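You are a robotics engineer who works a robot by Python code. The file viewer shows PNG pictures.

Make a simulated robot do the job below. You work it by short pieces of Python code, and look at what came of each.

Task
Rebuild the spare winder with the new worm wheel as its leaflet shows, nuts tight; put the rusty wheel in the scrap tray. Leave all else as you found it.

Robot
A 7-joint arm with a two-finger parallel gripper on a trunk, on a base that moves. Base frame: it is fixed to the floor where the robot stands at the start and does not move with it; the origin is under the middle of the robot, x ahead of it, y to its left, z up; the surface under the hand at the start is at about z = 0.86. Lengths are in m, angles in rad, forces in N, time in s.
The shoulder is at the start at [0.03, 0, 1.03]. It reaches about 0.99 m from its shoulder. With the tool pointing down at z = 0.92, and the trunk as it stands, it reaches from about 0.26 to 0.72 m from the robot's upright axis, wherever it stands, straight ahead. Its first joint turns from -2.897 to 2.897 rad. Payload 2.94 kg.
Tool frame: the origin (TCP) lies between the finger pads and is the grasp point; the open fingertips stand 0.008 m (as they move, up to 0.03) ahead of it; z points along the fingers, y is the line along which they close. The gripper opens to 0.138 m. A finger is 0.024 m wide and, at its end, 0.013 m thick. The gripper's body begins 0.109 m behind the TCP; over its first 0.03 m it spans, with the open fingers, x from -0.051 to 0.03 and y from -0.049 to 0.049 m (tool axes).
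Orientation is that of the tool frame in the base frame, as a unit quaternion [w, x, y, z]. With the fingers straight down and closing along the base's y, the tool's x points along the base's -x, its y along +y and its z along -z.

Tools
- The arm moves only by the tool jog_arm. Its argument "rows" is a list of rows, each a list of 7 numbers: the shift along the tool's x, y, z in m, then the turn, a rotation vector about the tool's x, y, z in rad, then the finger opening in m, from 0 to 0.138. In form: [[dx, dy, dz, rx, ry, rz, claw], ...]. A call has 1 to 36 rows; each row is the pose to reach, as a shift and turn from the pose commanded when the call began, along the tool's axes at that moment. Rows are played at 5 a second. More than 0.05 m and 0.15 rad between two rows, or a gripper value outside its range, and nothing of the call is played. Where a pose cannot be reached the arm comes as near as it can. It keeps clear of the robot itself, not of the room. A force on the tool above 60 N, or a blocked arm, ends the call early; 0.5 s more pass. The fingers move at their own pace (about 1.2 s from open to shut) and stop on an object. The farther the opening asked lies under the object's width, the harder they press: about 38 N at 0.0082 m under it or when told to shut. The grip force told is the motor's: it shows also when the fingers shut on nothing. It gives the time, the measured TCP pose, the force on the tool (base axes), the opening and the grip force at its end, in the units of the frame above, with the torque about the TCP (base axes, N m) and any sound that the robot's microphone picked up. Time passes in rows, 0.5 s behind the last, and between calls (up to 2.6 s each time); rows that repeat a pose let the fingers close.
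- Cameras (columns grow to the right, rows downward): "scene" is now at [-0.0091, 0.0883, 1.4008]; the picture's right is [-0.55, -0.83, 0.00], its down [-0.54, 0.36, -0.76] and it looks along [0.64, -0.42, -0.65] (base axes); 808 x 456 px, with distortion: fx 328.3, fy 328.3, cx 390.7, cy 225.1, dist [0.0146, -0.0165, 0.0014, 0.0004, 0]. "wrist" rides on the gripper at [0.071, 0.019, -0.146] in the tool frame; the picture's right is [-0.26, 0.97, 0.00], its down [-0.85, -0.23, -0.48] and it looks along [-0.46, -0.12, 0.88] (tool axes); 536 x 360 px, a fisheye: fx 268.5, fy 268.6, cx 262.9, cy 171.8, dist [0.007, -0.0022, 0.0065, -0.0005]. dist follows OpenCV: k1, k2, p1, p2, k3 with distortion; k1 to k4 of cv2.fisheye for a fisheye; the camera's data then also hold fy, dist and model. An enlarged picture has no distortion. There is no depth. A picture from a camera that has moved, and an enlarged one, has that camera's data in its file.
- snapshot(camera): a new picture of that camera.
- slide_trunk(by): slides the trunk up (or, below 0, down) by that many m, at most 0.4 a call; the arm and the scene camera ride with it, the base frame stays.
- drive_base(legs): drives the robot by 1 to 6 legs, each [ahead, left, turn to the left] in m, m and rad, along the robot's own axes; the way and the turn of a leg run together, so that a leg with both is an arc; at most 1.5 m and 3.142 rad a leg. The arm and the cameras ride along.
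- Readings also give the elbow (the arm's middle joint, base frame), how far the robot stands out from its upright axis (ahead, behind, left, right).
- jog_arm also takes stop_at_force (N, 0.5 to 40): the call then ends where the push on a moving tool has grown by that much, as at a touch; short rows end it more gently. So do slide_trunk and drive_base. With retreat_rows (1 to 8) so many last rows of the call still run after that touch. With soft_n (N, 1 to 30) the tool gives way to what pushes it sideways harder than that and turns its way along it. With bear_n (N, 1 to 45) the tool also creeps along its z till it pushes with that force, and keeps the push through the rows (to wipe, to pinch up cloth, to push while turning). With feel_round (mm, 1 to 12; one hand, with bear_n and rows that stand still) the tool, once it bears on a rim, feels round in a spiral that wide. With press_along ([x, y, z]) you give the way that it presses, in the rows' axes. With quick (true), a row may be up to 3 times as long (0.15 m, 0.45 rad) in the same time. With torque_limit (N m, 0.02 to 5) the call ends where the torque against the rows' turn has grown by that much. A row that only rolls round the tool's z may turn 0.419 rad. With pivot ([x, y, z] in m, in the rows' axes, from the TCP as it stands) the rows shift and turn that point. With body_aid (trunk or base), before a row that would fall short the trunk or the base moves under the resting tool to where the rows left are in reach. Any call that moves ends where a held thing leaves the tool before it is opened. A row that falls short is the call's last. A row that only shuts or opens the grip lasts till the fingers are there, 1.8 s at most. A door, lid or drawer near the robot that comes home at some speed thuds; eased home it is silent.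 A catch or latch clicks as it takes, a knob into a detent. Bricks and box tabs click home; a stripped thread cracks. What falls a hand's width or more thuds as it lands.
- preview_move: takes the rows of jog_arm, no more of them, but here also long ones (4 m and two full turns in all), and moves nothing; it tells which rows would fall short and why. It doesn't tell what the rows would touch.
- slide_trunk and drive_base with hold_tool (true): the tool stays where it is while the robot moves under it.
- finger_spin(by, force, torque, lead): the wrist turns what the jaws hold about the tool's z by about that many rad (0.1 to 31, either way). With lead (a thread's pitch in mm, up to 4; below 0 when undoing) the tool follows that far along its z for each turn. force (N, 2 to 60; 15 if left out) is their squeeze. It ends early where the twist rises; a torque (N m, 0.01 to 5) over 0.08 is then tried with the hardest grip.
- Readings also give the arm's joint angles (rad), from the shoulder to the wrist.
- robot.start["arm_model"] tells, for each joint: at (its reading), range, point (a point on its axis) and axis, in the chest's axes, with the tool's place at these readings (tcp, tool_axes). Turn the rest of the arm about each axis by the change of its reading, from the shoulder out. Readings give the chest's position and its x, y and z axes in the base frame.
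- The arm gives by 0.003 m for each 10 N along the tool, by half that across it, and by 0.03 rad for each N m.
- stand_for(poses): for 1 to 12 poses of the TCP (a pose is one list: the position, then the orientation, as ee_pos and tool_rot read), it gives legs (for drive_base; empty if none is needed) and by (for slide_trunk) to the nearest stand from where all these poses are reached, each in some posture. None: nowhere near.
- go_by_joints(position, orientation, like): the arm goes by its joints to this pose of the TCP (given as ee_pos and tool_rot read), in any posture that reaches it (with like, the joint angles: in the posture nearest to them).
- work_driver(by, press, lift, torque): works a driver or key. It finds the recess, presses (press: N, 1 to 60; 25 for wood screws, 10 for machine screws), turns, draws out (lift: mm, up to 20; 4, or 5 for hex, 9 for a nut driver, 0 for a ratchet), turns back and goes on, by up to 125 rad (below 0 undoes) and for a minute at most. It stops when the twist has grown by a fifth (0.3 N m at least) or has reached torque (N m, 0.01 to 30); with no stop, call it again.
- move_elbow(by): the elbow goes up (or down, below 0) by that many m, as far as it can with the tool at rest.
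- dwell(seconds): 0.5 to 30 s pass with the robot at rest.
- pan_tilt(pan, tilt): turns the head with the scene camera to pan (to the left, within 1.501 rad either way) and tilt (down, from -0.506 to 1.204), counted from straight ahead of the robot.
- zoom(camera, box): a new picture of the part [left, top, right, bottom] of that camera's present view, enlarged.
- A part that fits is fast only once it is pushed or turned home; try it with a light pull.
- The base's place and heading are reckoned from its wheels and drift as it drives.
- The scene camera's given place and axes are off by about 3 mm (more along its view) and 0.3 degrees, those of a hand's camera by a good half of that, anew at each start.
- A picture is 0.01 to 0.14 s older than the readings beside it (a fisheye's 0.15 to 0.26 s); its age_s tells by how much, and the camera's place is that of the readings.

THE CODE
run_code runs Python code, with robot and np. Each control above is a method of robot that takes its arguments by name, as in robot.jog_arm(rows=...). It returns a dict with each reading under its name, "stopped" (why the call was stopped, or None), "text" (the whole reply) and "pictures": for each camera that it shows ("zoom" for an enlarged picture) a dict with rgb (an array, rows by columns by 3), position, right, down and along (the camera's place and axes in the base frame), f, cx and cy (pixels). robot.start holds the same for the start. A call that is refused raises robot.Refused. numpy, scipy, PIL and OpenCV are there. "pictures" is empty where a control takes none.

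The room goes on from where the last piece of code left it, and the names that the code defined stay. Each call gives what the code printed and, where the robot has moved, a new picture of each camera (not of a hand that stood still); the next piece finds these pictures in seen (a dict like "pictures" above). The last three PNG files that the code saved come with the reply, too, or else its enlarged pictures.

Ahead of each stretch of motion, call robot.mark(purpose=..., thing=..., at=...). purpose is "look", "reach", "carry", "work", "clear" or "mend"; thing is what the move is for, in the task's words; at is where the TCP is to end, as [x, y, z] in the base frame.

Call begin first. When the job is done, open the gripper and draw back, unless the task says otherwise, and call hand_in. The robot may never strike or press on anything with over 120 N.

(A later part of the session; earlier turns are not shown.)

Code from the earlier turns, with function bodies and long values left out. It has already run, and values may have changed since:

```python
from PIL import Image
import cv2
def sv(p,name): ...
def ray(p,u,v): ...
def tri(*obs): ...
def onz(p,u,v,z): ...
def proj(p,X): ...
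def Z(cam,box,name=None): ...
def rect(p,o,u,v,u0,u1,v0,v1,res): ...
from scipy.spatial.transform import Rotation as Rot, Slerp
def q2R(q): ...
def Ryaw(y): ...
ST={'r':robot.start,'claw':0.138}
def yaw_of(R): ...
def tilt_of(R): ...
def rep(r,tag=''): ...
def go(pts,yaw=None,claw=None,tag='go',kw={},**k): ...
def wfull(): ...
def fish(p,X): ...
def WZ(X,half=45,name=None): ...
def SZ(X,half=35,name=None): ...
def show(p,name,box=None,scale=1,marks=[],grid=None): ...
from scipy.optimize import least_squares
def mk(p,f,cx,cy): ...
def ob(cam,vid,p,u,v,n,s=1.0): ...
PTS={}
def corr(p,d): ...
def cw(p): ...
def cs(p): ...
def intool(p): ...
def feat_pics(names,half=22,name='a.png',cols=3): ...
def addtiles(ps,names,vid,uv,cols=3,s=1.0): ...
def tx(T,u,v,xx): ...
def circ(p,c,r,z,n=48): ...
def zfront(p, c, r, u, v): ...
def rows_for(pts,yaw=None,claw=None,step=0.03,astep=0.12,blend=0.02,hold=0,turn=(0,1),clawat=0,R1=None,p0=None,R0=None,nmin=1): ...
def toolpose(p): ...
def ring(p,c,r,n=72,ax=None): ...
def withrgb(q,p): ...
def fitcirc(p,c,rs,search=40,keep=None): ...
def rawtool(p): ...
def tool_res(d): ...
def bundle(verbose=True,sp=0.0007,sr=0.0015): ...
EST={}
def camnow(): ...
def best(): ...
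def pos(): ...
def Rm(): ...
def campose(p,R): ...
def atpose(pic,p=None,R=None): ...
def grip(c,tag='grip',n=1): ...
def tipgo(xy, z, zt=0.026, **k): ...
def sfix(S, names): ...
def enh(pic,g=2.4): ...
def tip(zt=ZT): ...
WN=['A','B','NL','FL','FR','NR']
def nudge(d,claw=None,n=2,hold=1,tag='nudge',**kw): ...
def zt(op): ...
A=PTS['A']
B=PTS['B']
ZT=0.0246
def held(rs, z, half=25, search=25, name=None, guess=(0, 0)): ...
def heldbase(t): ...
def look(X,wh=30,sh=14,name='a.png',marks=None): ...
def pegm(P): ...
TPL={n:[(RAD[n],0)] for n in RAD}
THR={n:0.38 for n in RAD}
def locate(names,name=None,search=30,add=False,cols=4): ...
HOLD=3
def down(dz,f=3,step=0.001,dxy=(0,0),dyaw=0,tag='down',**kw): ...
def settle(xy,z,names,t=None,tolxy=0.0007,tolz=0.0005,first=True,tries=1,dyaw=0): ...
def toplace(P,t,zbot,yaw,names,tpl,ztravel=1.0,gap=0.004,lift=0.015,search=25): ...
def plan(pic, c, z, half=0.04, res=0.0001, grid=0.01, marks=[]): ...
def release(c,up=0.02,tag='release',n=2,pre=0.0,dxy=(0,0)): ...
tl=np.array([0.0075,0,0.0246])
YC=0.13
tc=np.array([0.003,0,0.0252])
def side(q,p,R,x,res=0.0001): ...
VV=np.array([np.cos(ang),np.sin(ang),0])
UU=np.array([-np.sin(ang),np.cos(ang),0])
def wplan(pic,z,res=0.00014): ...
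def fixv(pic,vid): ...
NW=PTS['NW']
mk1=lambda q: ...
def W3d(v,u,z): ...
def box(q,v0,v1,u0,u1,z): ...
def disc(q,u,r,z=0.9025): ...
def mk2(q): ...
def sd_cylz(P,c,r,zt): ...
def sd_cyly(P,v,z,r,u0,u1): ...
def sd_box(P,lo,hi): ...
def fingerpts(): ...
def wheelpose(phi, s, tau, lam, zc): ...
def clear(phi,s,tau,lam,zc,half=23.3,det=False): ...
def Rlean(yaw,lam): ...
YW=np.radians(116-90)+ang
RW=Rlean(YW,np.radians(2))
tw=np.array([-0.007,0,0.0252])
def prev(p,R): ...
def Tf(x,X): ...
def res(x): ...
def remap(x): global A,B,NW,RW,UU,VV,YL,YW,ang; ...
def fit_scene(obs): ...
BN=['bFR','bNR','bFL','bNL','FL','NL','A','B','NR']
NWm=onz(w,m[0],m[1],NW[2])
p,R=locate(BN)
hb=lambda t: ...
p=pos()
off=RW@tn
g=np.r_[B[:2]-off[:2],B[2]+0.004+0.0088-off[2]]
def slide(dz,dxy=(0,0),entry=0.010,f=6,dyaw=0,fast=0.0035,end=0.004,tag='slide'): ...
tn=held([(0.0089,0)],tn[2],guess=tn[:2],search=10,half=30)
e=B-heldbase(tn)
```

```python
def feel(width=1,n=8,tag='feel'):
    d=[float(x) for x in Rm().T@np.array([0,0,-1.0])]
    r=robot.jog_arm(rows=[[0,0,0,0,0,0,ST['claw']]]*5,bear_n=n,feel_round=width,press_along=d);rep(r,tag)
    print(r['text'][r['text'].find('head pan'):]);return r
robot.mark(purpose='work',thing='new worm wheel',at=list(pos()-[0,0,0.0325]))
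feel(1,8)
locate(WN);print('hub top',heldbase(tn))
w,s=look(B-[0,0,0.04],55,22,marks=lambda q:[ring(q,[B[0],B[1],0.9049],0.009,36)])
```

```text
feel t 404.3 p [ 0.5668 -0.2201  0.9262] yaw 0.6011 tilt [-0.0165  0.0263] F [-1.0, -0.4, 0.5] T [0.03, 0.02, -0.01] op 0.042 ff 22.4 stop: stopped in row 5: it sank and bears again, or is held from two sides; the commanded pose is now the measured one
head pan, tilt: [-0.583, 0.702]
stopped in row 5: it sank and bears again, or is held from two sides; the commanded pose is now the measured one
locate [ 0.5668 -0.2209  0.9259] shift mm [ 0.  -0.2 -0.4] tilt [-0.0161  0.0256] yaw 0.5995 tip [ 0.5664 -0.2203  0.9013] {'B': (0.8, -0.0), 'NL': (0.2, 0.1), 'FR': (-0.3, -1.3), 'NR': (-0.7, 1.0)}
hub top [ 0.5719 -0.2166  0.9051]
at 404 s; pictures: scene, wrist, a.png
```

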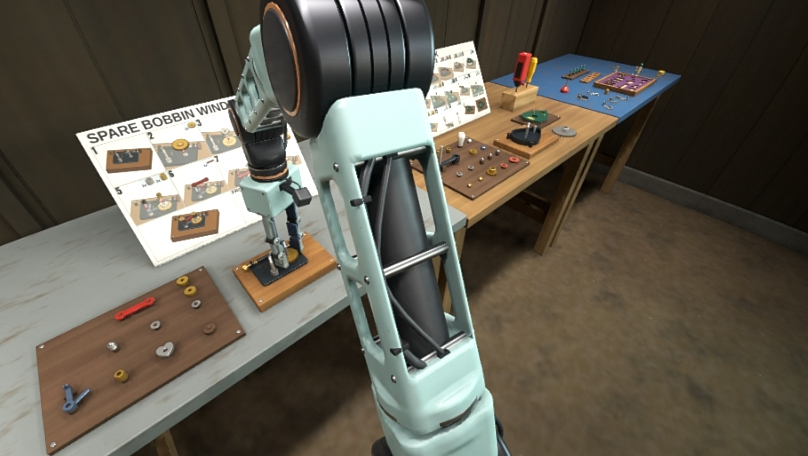

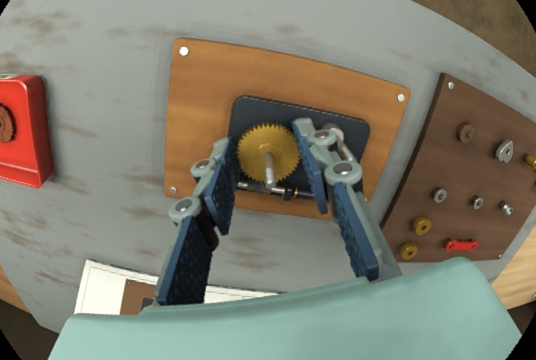

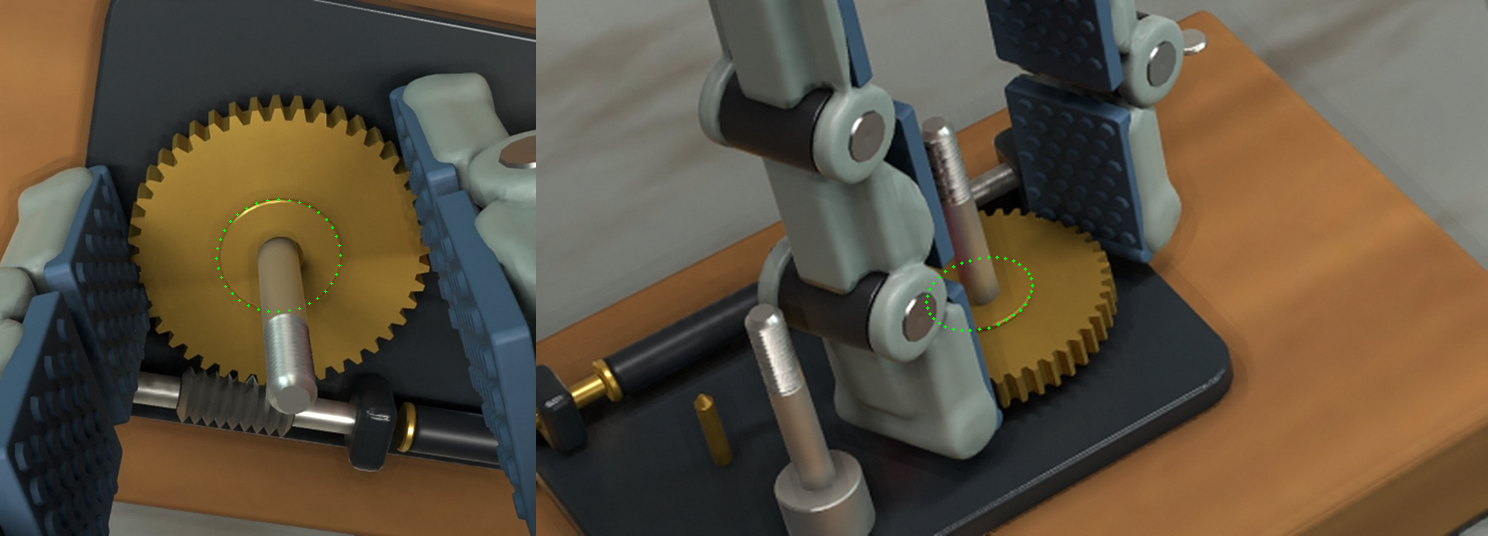

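```python
a_dir=np.array([-np.sin(YW),np.cos(YW)])
robot.mark(purpose='clear',thing='new worm wheel',at=list(pos()+[0,0,0.052]))
R0=Rm();p0=pos();dxy=-0.0004*a_dir
v=lambda z:[float(x) for x in R0.T@np.array([dxy[0],dxy[1],z])]+[0,0,0,0.046]
r=robot.jog_arm(rows=[v(0)]+[v(z) for z in (0.003,0.008,0.016,0.027,0.04,0.052)]);ST['claw']=0.046;rep(r,'release')
EST.update(t=r['time_s'],p=p0+[dxy[0],dxy[1],0.052],R=R0)
P=PTS['pf'];g=P-Ryaw(YC)@tc
robot.mark(purpose='reach',thing='heart cam',at=[g[0],g[1],0.9075])
p=pos()
go([[p[0],p[1],1.0],[g[0],g[1],1.0],[g[0],g[1],0.92]],yaw=YC,claw=0.035,clawat=0.3,turn=(0.1,0.8),hold=HOLD)
locate(BN)
w,s=look(P,40,18)
c0=np.r_[P[:2],0.8868];m,sc,E=fitcirc(w,c0,[(0.0036,0)],14);CMc=onz(w,m[0],m[1],c0[2]);print(CMc,P,sc)
Image.fromarray(np.hstack([plan(w,P[:2],0.8868,0.025,0.0001,marks=[P,CMc]),cv2.resize(SZ(B-[0,0,0.035],18)['rgb'],None,fx=500/455,fy=500/455)[:500]])).save('b.png')
```

```text
release t 406.6 p [ 0.5656 -0.222   0.9771] yaw 0.6011 tilt [-0.0165  0.0263] F [0.7, 0.5, 0.0] T [0.02, 0.02, -0.01] op 0.046 ff 0.1 stop: None
go t 410.4 p [0.4889 0.0297 0.9193] yaw 0.1321 tilt [ 0.0021 -0.0019] F [-0.8, 0.4, 0.5] T [0.01, 0.0, 0.03] op 0.0353 ff 0.1 stop: None
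drop B
locate [0.4888 0.03   0.9201] shift mm [-0.2  0.6  0.1] tilt [0.0035 0.0002] yaw 0.1339 tip [0.4889 0.03   0.8955] {'bFR': (-1.4, 1.7), 'bNR': (1.1, 1.3), 'bFL': (-1.2, -2.8), 'bNL': (2.2, -0.5), 'FL': (-2.2, 0.6), 'NL': (0.5, -0.5), 'NR': (0.5, -0.1)}
[0.4874 0.0297 0.8868] [0.4867 0.0301 0.8854] 0.5691032559757694
at 410 s; pictures: scene, wrist, a.png, b.png
```

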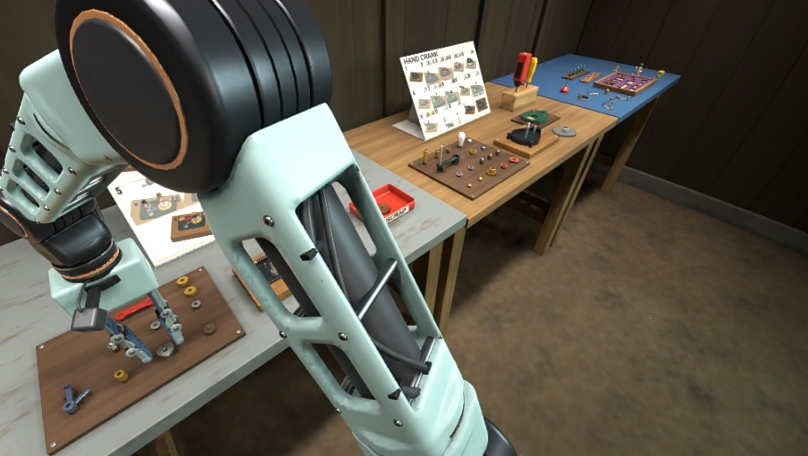

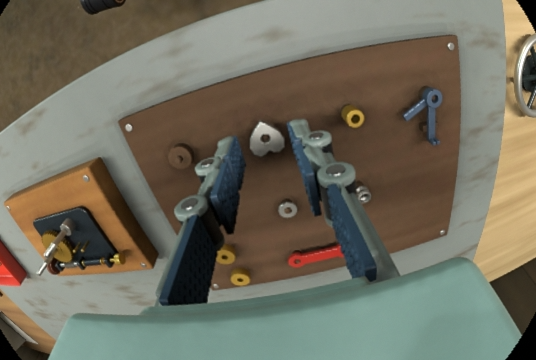

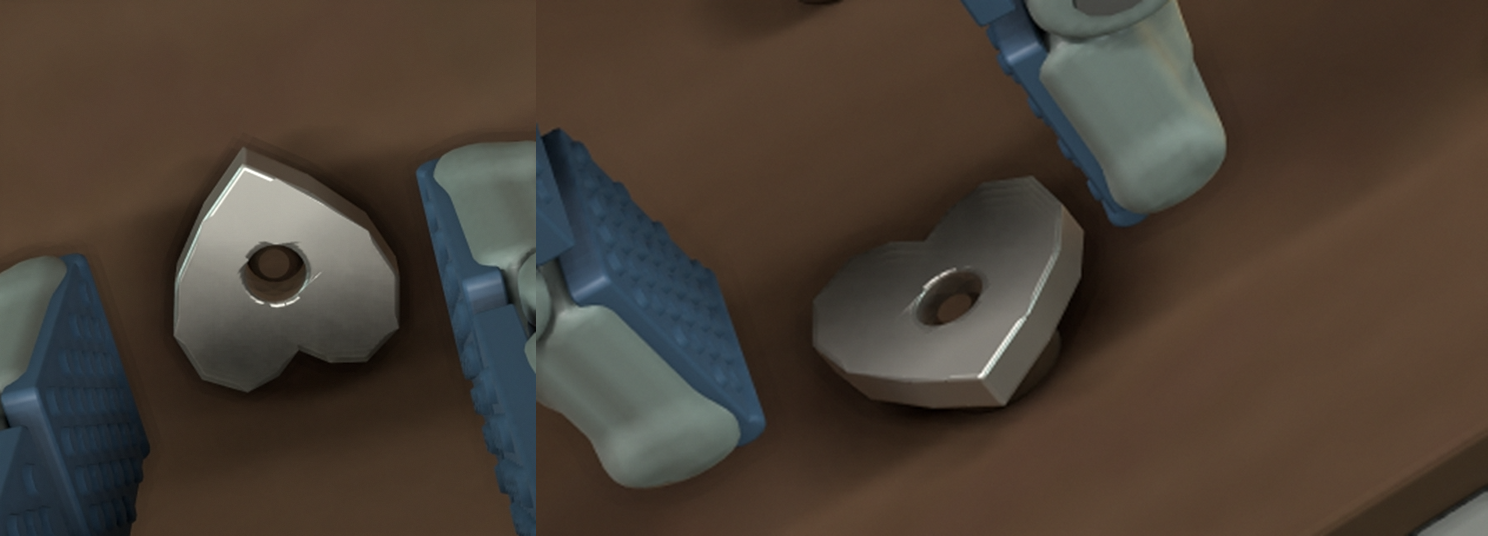

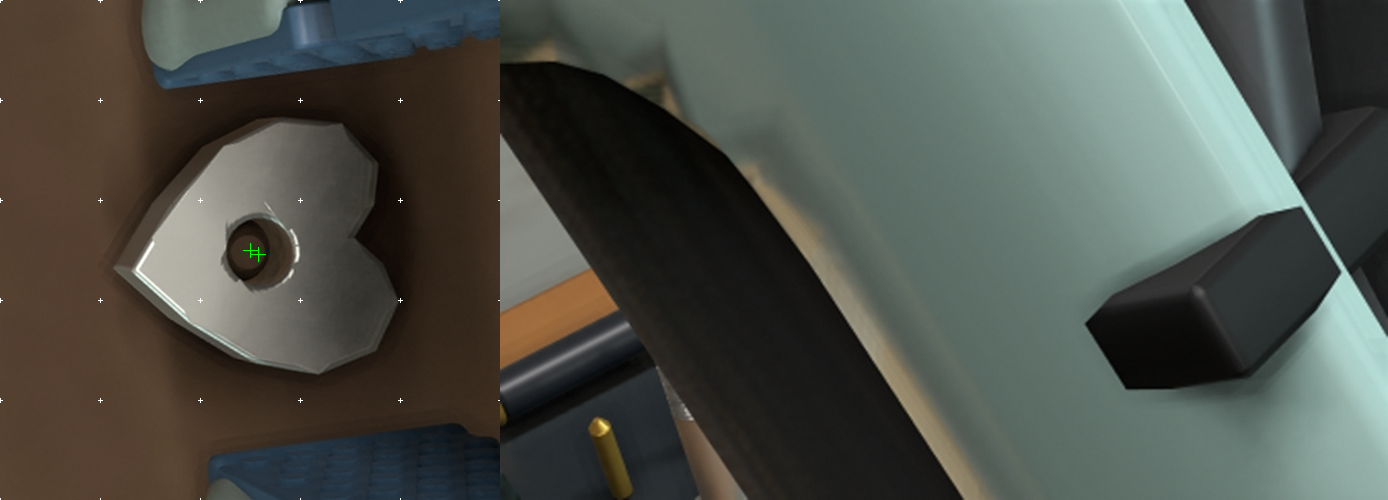

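```python
settle(CMc,0.9076,BN,t=tc,tolxy=0.0013,tolz=0.0009)
grip(0.019,n=3)
p,R=locate(BN)
CM2=dict(ztop=p[2]-0.8868,zbot=p[2]-0.8805)
t=held([(0.0036,0)],CM2['ztop'],guess=tc[:2],search=15)
robot.mark(purpose='carry',thing='heart cam',at=[B[0]+0.003,B[1],0.9052+CM2['zbot']])
t,e=toplace(B,t,CM2['zbot'],YC,WN,[(0.0036,0)],search=10,ztravel=1.0,gap=0.004)
w,s=look(B,40,22,marks=lambda q:[ring(q,heldbase(t),0.0036,24),ring(q,B,0.002,12)])
```

```text
settle t 411.7 p [0.4903 0.031  0.9075] yaw 0.1321 tilt [ 0.0021 -0.0019] F [0.5, 0.9, 0.3] T [0.0, -0.02, 0.0] op 0.0353 ff 0.1 stop: None
drop FL
drop NL
drop bFR
locate [0.4911 0.031  0.9085] shift mm [ 0.1 -0.2  1. ] tilt [ 0.0056 -0.009 ] yaw 0.1324 tip [0.4913 0.0308 0.8839] {'bNR': (1.7, 0.1), 'bFL': (-0.6, 0.7), 'bNL': (-0.2, -1.0), 'B': (-0.2, 0.3)}
settle t 412.8 p [0.4912 0.0304 0.908 ] yaw 0.1321 tilt [ 0.0021 -0.0019] F [0.1, -0.3, 0.3] T [0.04, -0.02, 0.02] op 0.0353 ff 0.1 stop: None
drop A
drop FL
drop NL
drop bFR
locate [0.4904 0.0304 0.9077] shift mm [-0.8  0.3 -0.2] tilt [ 0.0057 -0.0085] yaw 0.1330 tip [0.4905 0.0302 0.8831] {'bNR': (2.1, -0.4), 'bFL': (-0.4, 0.4), 'bNL': (-0.4, -0.8), 'B': (-0.2, 0.3)}
left mm [-0.0996 -0.1802 -0.1352]
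grip t 414.0 p [0.4912 0.0305 0.908 ] yaw 0.1321 tilt [ 0.0021 -0.0019] F [0.0, 0.3, -0.1] T [0.01, 0.0, -0.04] op 0.0261 ff 22.3 stop: None
drop A
drop FL
drop NL
locate [0.4903 0.0304 0.9077] shift mm [-0.8  0.2 -0.2] tilt [ 0.0059 -0.0083] yaw 0.1331 tip [0.4905 0.0302 0.8831] {'bNR': (2.1, -0.5), 'bFL': (-0.4, 0.6), 'bNL': (-0.4, -1.0), 'B': (-0.2, 0.3)}
held [ 3.4543 -0.1995 20.9467] score 0.59 base [0.4871 0.0296 0.8868]
go t 418.3 p [ 0.5759 -0.2174  0.9719] yaw 0.1261 tilt [-0.0045  0.0077] F [-1.1, 1.1, 0.6] T [0.01, 0.02, 0.01] op 0.0261 ff 22.7 stop: None
locate [ 0.5747 -0.2178  0.9724] shift mm [-0.8  0.1  0.5] tilt [-0.0021  0.0072] yaw 0.1250 tip [ 0.5746 -0.2177  0.9478] {'A': (0.4, -0.8), 'B': (-0.0, -0.4), 'NL': (-0.3, 0.4), 'FL': (0.5, 0.2), 'NR': (-0.5, 0.3)}
held [ 3.5855 -0.1132 20.9475] score 0.40 base [ 0.5711 -0.2182  0.9515]
to target mm [1.1197 1.4143 0.1586]
at 418 s; pictures: scene, wrist, a.png
```

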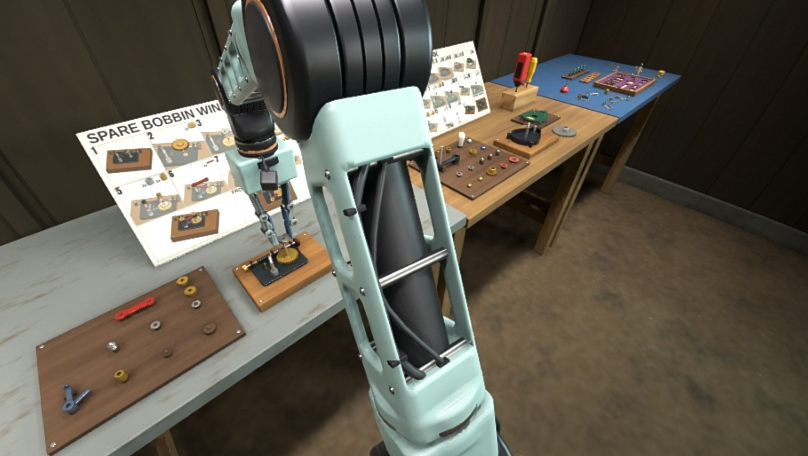

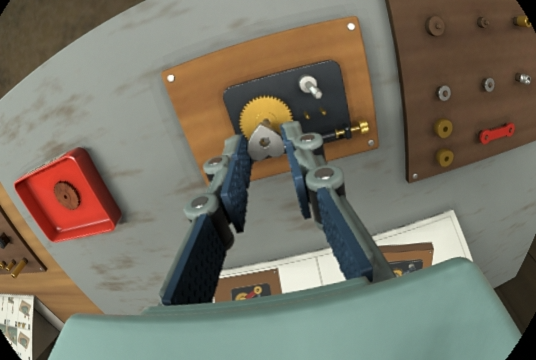

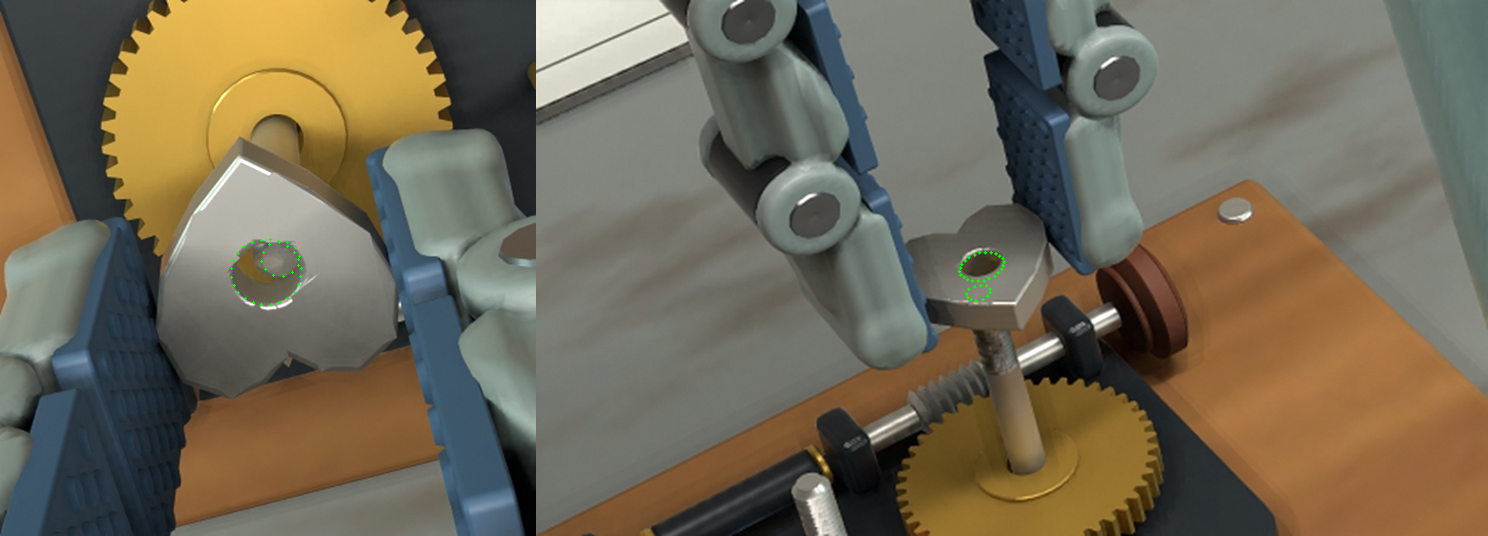

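```python
def locate(names,name=None,search=30,add=False,cols=4):
    EST['t']=None;p0,R0=best();obs=[];ims=[];full=wfull()
    for n in names:
        X=PTS[n];u,v=fish(full,X)
        if not(8<u<528 and 8<v<352): continue
        pic=WZ(X,18 if n[0]=='p' else 22);q=atpose(pic,p0,R0)
        m0=proj(q,X)
        if not(20<m0[0]<516 and 20<m0[1]<516): continue
        sr=int(np.clip(pic['f']*0.0025/np.linalg.norm(X-q['position']),20,55))
        m,sc,E=fitcirc(q,X,TPL[n],sr)
        ok=sc>THR[n]
        if n[0]=='p':
            c=pic['rgb'][int(m[1])-4:int(m[1])+5,int(m[0])-4:int(m[0])+5].reshape(-1,3).mean(0)
            ok=ok and c[0]>1.15*c[2] and c[0]<200
        im=(enh(pic)['rgb'] if n[0]=='p' else pic['rgb']).copy()
        for e in E[::3]: cv2.circle(im,(int(round(e[0])),int(round(e[1]))),1,(0,255,0) if ok else (255,0,0),-1)
        x0=int(np.clip(m0[0]-100,0,336));y0=int(np.clip(m0[1]-100,0,336));im=im[y0:y0+200,x0:x0+200].copy()
        cv2.putText(im,'%s %.2f'%(n,sc),(3,15),0,0.5,(0,255,255),1);ims.append(im)
        if ok: obs.append((n,pic,m))
    def pose(x): return p0+x[:3],Rot.from_rotvec(x[3:]).as_matrix()@R0
    def res(x):
        p,R=pose(x);out=[x[:3]/0.0006,x[3:]/0.0015]
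        for n,pic,m in obs:
            q=atpose(pic,p,R);d=PTS[n]-q['position'];dist=np.linalg.norm(d);cz=d@q['along']/dist
            sg=0.0001+0.0012*np.linalg.norm((PTS[n]-p0)[:2])
            out.append((proj(q,PTS[n])-m)/(pic['f']*sg/dist/cz**1.5))
        return np.concatenate(out)
    while True:
        s=least_squares(res,np.zeros(6),x_scale=0.001)
        rr=res(s.x)[6:].reshape(-1,2)
        if len(obs) and np.abs(rr).max()>2.8:
            i=int(np.abs(rr).max(1).argmax());print('drop',obs[i][0]);obs.pop(i)
        else: break
    p,R=pose(s.x);EST.update(t=ST['r']['time_s'],p=p,R=R,loc=True)
    print('locate',p,'shift mm',np.round(s.x[:3]*1000,1),'tilt',tilt_of(R),'yaw %.4f'%yaw_of(R),'tip',p+R@[0,0,ZT],{o[0]:tuple(float(v) for v in np.round(e,1)) for o,e in zip(obs,rr)})
    while len(ims)%cols: ims.append(np.zeros((200,200,3),'u1'))
    if ims and name: Image.fromarray(np.vstack([np.hstack(ims[i:i+cols]) for i in range(0,len(ims),cols)])).save(name)
    return p,R
def onstud(S,t,zbot,zseat,e,entry=0.006,f=6):
    tb=np.r_[t[:2],zbot]
    r=slide(heldbase(tb)[2]-zseat+0.0003,dxy=e[:2],f=f,entry=entry)
    locate(WN);h=heldbase(tb);print('bottom',h,'above seat mm',(h[2]-zseat)*1000,'off mm',(h-S)[:2]*1000);return h[2]-zseat
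locate(WN);e=B-heldbase(np.r_[t[:2],CM2['zbot']]);print(e*1000)
left=onstud(B,t,CM2['zbot'],0.9050,e)
w,s=look(B-[0,0,0.03],45,22)
```

```text
locate [ 0.5747 -0.2178  0.9723] shift mm [-0.8  0.1  0.3] tilt [-0.0029  0.0076] yaw 0.1248 tip [ 0.5747 -0.2177  0.9477] {'A': (0.3, -0.6), 'B': (-0.1, -0.1), 'NL': (-0.2, 0.2), 'FL': (0.4, 0.3), 'NR': (-0.5, 0.4)}
[1.092  1.4113 0.2996]
slide t 422.9 p [ 0.5766 -0.2161  0.9326] yaw 0.1241 tilt [-0.0064  0.0056] F [0.1, -0.5, 0.4] T [-0.05, 0.03, -0.02] op 0.0261 ff 22.7 stop: None
locate [ 0.5763 -0.2163  0.9325] shift mm [ 0.1 -0.1 -0.6] tilt [-0.0037  0.0061] yaw 0.1242 tip [ 0.5762 -0.2161  0.9079] {'A': (0.3, 0.3), 'B': (-0.6, -1.3), 'NL': (-0.1, 0.5), 'FL': (0.7, 0.8), 'NR': (0.2, 1.1)}
bottom [ 0.5727 -0.2167  0.9052] above seat mm 0.22108650080221448 off mm [0.4932 0.1242]
at 423 s; pictures: scene, wrist, a.png
```

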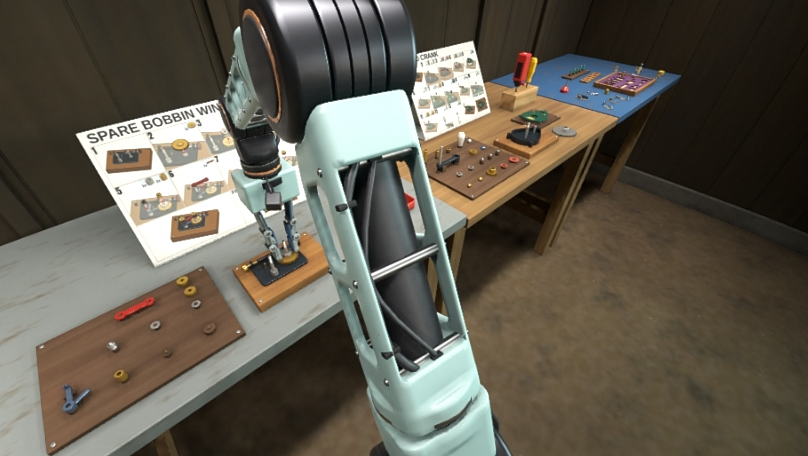

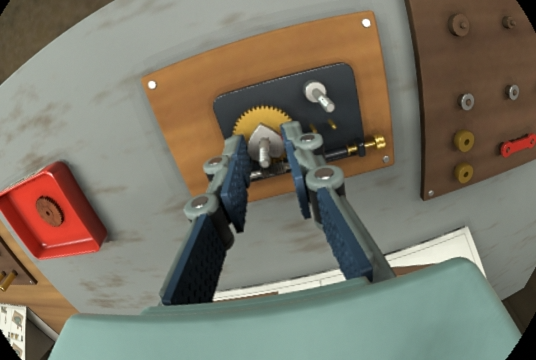

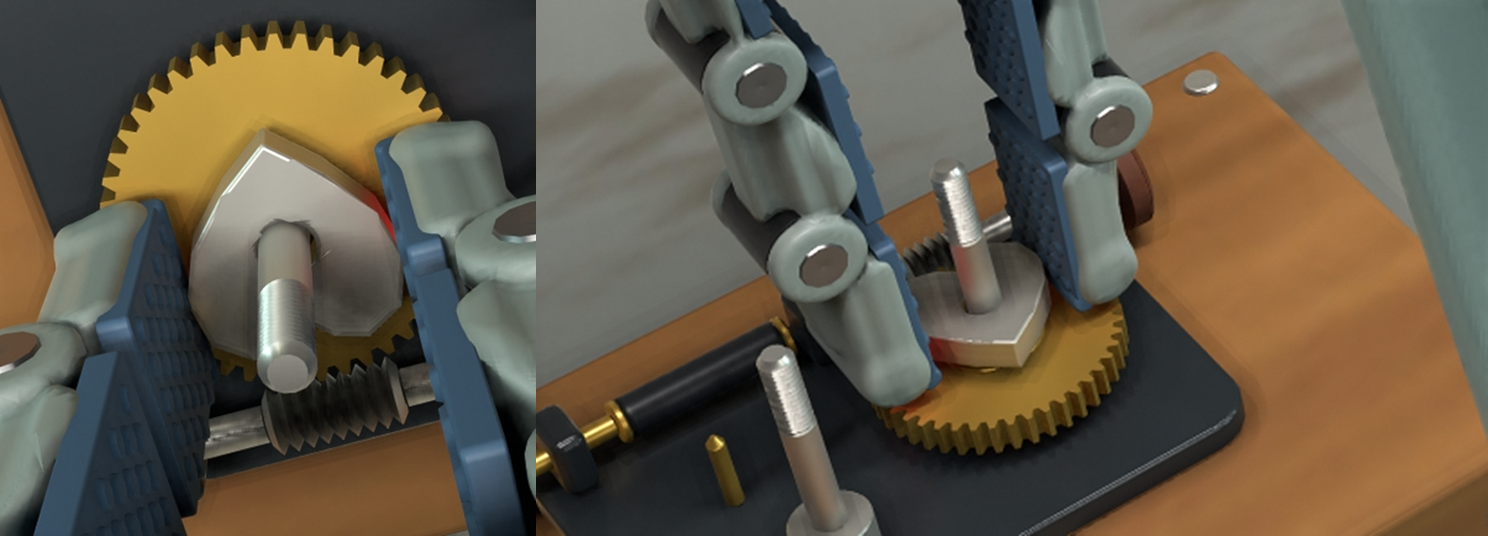

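```python
robot.mark(purpose='clear',thing='heart cam',at=list(pos()+[0,0,0.046]))
release(0.033,0.046,pre=0.0004,n=4)
P=PTS['ph'];YLP=2.779;g=P-Ryaw(YLP)@tl
robot.mark(purpose='reach',thing='blue lever',at=[g[0],g[1],0.9062])
p=pos()
go([[p[0],p[1],1.0],[g[0],g[1],1.0],[g[0],g[1],0.925]],yaw=YLP,claw=0.024,clawat=0.3,turn=(0.04,0.88),hold=HOLD,astep=0.14)
BN=['bFR','bNR','bFL','bNL','FL','NL','A','pf']
locate(BN)
w,s=look(P+[0.012,0,0],40,18)
c0=np.r_[P[:2],0.8881];m,sc,E=fitcirc(w,c0,[(0.0073,0),(0.0035,0)],14);LVc=onz(w,m[0],m[1],c0[2]);print(LVc,P,sc)
Image.fromarray(plan(w,P[:2]+[0.012,-0.005],0.8838,0.03,0.0001,marks=[P,LVc])).save('b.png')
```

```text
release t 424.9 p [ 0.5768 -0.2158  0.9804] yaw 0.1241 tilt [-0.0044  0.0057] F [0.3, 0.5, 0.1] T [0.0, -0.03, 0.02] op 0.0335 ff 0.1 stop: None
go t 431.6 p [0.4592 0.1674 0.9268] yaw 2.7856 tilt [-0.002   0.0004] F [0.0, -0.2, -1.0] T [-0.04, -0.02, 0.02] op 0.0243 ff 0.0 stop: None
locate [0.4591 0.1664 0.9266] shift mm [-0.3  0.2  0.2] tilt [-0.0025  0.0001] yaw 2.7843 tip [0.4591 0.1664 0.902 ] {'bFL': (0.7, 0.2), 'bNL': (-0.4, 0.4), 'pf': (0.3, -0.5)}
[0.467  0.1635 0.8881] [0.4674 0.1636 0.8852] 0.7231386256192542
at 432 s; pictures: scene, wrist, a.png, b.png
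```

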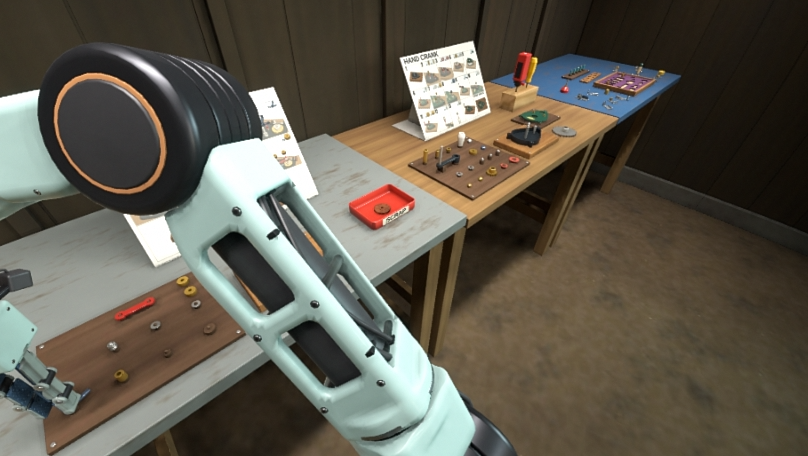

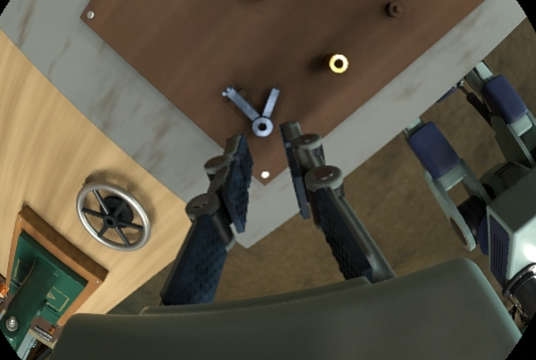

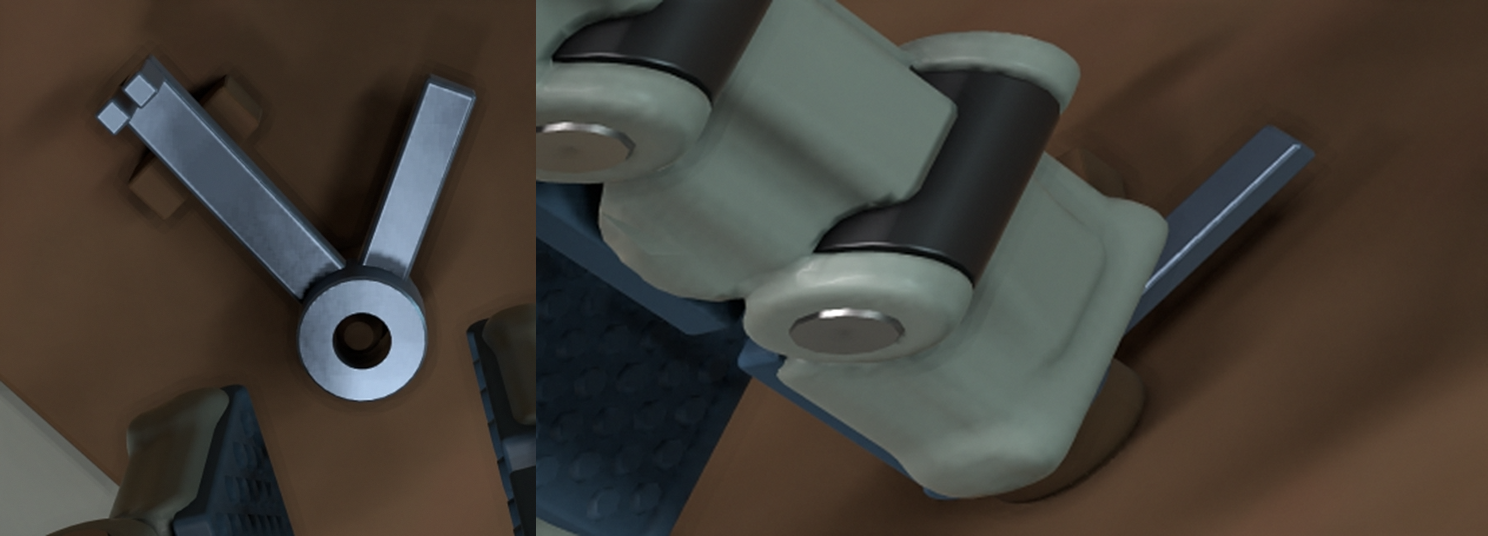

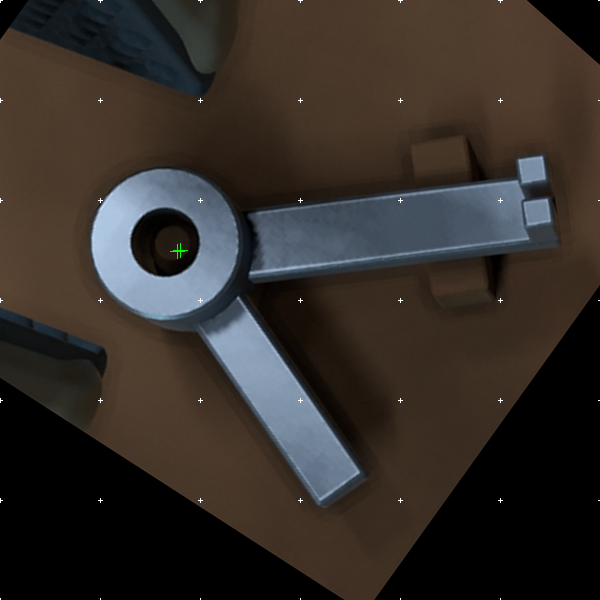

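```python
settle(LVc,0.9063,BN,t=tl,tolxy=0.0013,tolz=0.0009,dyaw=YLP-yaw_of(Rm()))
grip(0.0075,n=3)
p,R=locate(BN)
LV2=dict(ztop=p[2]-0.8881,zbot=p[2]-0.8805)
t=held([(0.0073,0),(0.0035,0)],LV2['ztop'],guess=tl[:2],search=15)
robot.mark(purpose='carry',thing='blue lever',at=[A[0]-0.007,A[1]+0.0025,0.9062+LV2['zbot']])
t,e=toplace(A,t,LV2['zbot'],YLP+0.028,WN,[(0.0073,0),(0.0035,0)],search=10,ztravel=1.005,gap=0.006)
w,s=look(A+[0.01,0,0],45,22,marks=lambda q:[ring(q,heldbase(t),0.0035,24),ring(q,A,0.002,12)])
hz=heldbase(t)
def W3d(v,u,z): return np.r_[(B+VV*v+UU*u)[:2],z]
PIN=[W3d(0.00425,0.03465,0.91),W3d(0.00425,0.049,0.91)]
Image.fromarray(plan(w,A[:2]+[0.012,-0.005],hz[2]-0.0043,0.03,0.0001,marks=[A,hz]+PIN)).save('b.png')
```

```text
settle t 433.3 p [0.4599 0.1663 0.9066] yaw 2.7755 tilt [0.005  0.0052] F [0.7, 0.4, -0.6] T [0.03, -0.02, -0.01] op 0.0243 ff 0.1 stop: None
locate [0.4602 0.1655 0.9059] shift mm [ 0.3  0.1 -0.4] tilt [0.0023 0.0055] yaw 2.7761 tip [0.4602 0.1657 0.8813] {'bFL': (0.7, -0.1), 'bNL': (-0.3, 0.1), 'pf': (-0.1, -0.4)}
left mm [-0.2137  0.4824  0.3809]
grip t 434.5 p [0.4599 0.1663 0.9066] yaw 2.7755 tilt [0.005  0.0052] F [-0.6, 0.6, -0.6] T [0.02, 0.01, 0.02] op 0.0139 ff 23.2 stop: None
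locate [0.4601 0.1657 0.906 ] shift mm [ 0.3  0.1 -0.3] tilt [0.0023 0.0058] yaw 2.7761 tip [0.4602 0.1658 0.8814] {'bFL': (0.7, -0.1), 'bNL': (-0.4, 0.1), 'pf': (-0.0, -0.5)}
held [ 7.0906 -0.2787 17.9385] score 0.56 base [0.4669 0.1635 0.8881]
go t 439.8 p [ 0.5386 -0.1759  0.9772] yaw 2.8119 tilt [ 0.0013 -0.0043] F [0.5, -0.5, 0.4] T [-0.02, 0.02, 0.04] op 0.0139 ff 23.6 stop: None
locate [ 0.5389 -0.177   0.9765] shift mm [ 0.3 -0.9  0. ] tilt [ 0.0021 -0.0023] yaw 2.8104 tip [ 0.539  -0.1771  0.9519] {'B': (0.3, 0.2), 'FL': (-0.1, -0.3), 'NR': (0.0, -0.4)}
held [ 7.1245 -0.2967 17.9386] score 0.51 base [ 0.5458 -0.1791  0.9586]
to target mm [-1.3682  0.7011 -5.8384]
at 440 s; pictures: scene, wrist, a.png, b.png
```

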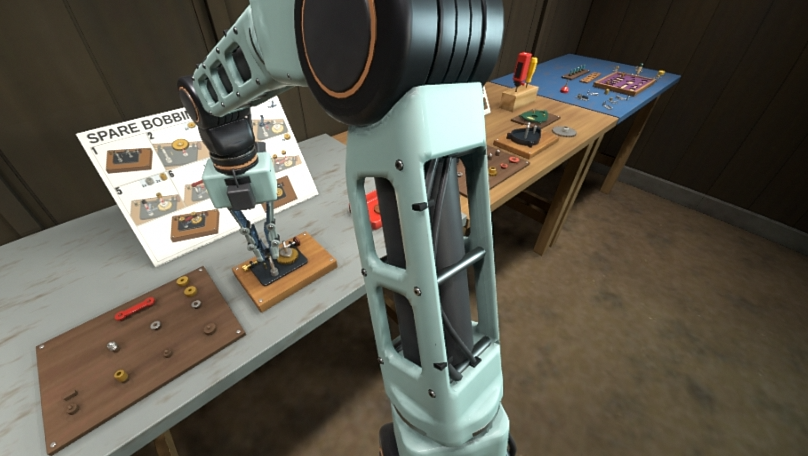

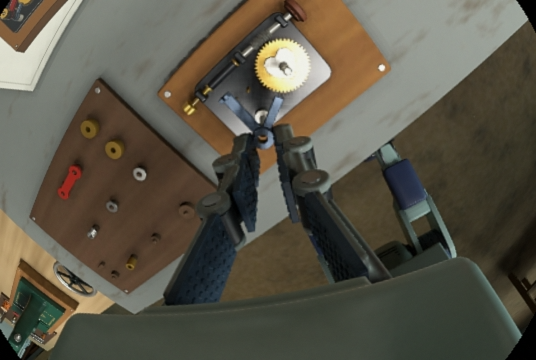

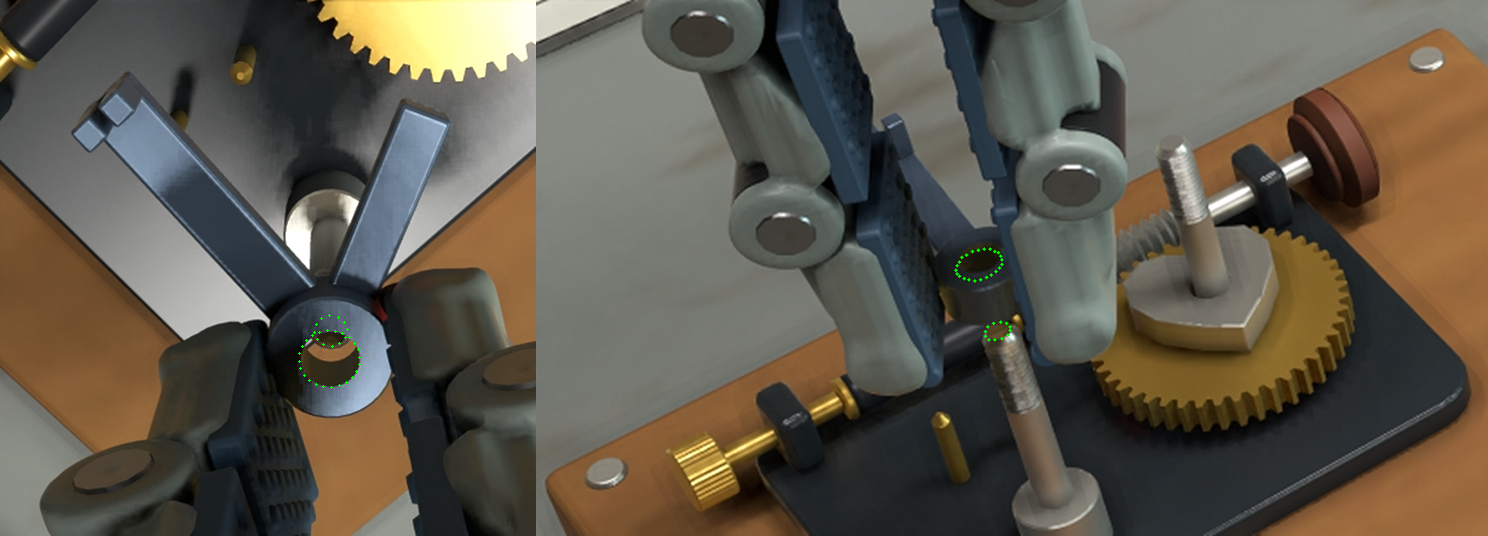

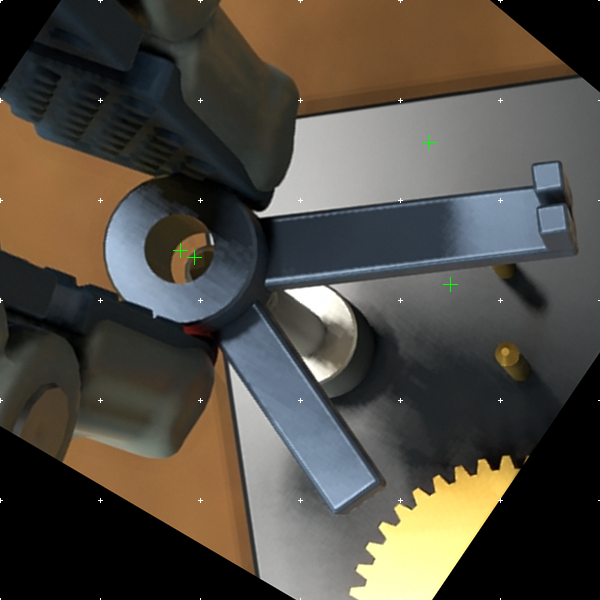

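```python
dy=0.021;tb=np.r_[t[:2],LV2['zbot']]
arm=Rm()@tb;e=A-heldbase(tb);e[:2]-=dy*np.array([-arm[1],arm[0]])
slide(heldbase(tb)[2]-0.9062+0.0003,dxy=e[:2],f=6,entry=0.010,dyaw=dy)
locate(WN);h=heldbase(tb);print('bottom',h,'above seat mm',(h[2]-0.9062)*1000,'off mm',(h-A)[:2]*1000)
w,s=look(A+[0.01,0,-0.03],45,22)
```

```text
slide t 443.2 p [ 0.5376 -0.1763  0.9545] yaw 2.8221 tilt [ 0.0036 -0.0026] F [0.6, 0.2, 1.0] T [0.02, -0.06, 0.0] op 0.0139 ff 22.4 stop: stopped in row 15: the force on the tool changed by as much as was asked; the commanded pose now lies on the row's line, as far along as the tool got
locate [ 0.5367 -0.1759  0.954 ] shift mm [-0.6  0.5  0.1] tilt [ 0.0026 -0.0031] yaw 2.8241 tip [ 0.5367 -0.176   0.9294] {'A': (-0.1, 0.1), 'B': (0.1, 0.1), 'FL': (0.1, 0.4), 'NR': (-0.1, -0.3)}
bottom [ 0.5436 -0.178   0.9285] above seat mm 22.31925026172754 off mm [-0.8383  0.4795]
at 443 s; pictures: scene, wrist, a.png
```

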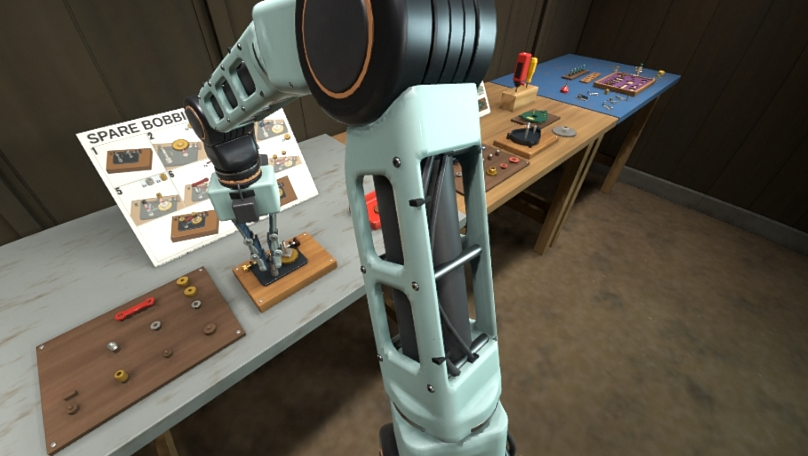

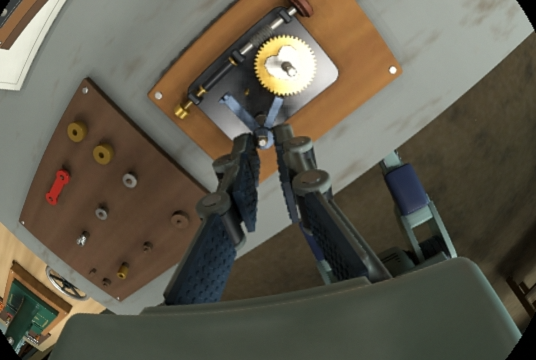

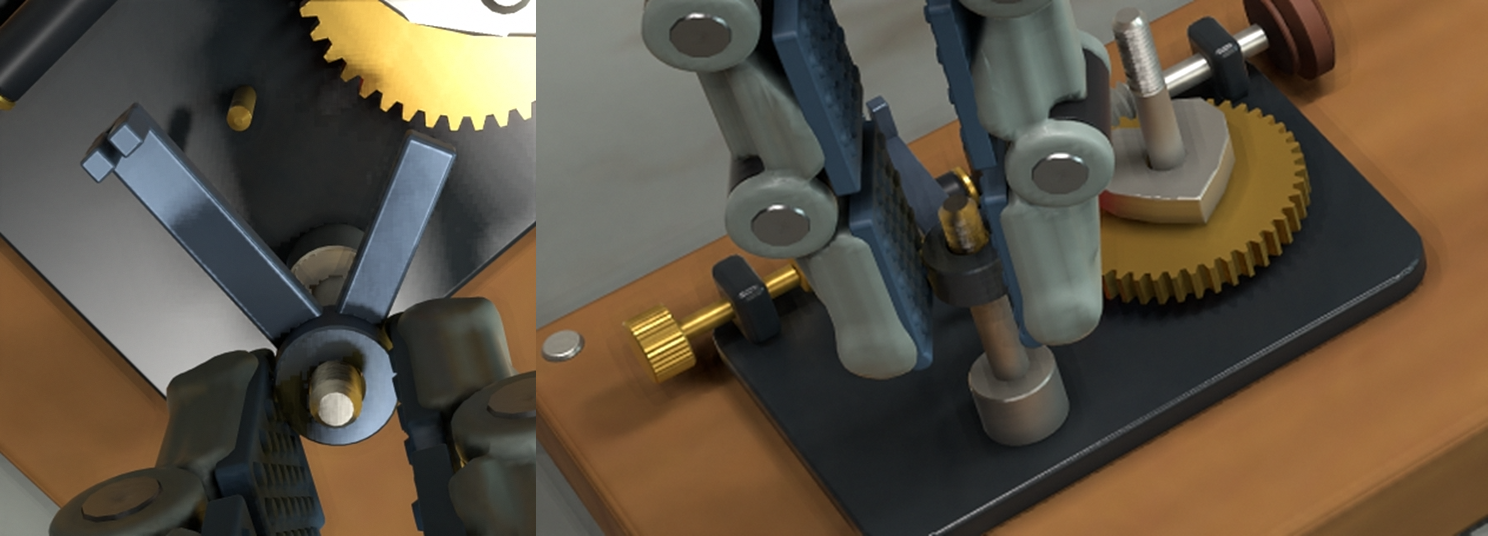

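```python
def reslide(S,tb,zseat,f=6,k=0.85):
    R0=Rm();h=heldbase(tb);d=(S-h)[:2]*k;dz=h[2]-zseat+0.0003
    v=lambda z:[float(x) for x in R0.T@np.array([d[0],d[1],z])]+[0,0,0,ST['claw']]
    zs=[0.0005,0.0005,-0.0008,-0.002];z=0.002
    while z<dz-1e-6:
        z=min(dz,z+(0.0013 if z>=dz-0.004-1e-6 else min(0.0035,dz-0.004-z)));zs.append(-z)
    rows=[v(z) for z in zs];rep(robot.jog_arm(rows=rows+[rows[-1]]*HOLD,stop_at_force=f),'reslide')
    locate(WN);h=heldbase(tb);print('bottom',h,'above seat mm',(h[2]-zseat)*1000,'off mm',(h-S)[:2]*1000);return h[2]-zseat
t=held([(0.0073,0)],LV2['ztop'],guess=t[:2],search=8);tb=np.r_[t[:2],LV2['zbot']]
left=reslide(A,tb,0.9062)
w,s=look(A+[0.01,0,-0.03],45,22)
Image.fromarray(plan(w,A[:2]+[0.012,-0.005],heldbase(t)[2]-0.0043,0.03,0.0001,marks=[A]+PIN)).save('b.png')
```

```text
held [ 7.1711 -0.3613 17.9368] score 0.51 base [ 0.5436 -0.1779  0.9361]
reslide t 444.9 p [ 0.5381 -0.175   0.9534] yaw 2.8221 tilt [ 0.0036 -0.0026] F [-0.6, -0.9, 0.8] T [0.01, 0.03, -0.02] op 0.0139 ff 23.2 stop: stopped in row 6: the force on the tool changed by as much as was asked; the commanded pose now lies on the row's line, as far along as the tool got
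locate [ 0.5376 -0.176   0.9537] shift mm [-0.3 -0.6  0.2] tilt [ 0.0031 -0.0025] yaw 2.8235 tip [ 0.5377 -0.176   0.9291] {'A': (0.0, 0.1), 'B': (0.1, -0.2), 'FL': (0.2, 0.7), 'NR': (0.1, -0.7)}
bottom [ 0.5446 -0.1779  0.9282] above seat mm 22.03864018697177 off mm [0.207  0.4925]
at 445 s; pictures: scene, wrist, a.png, b.png
```

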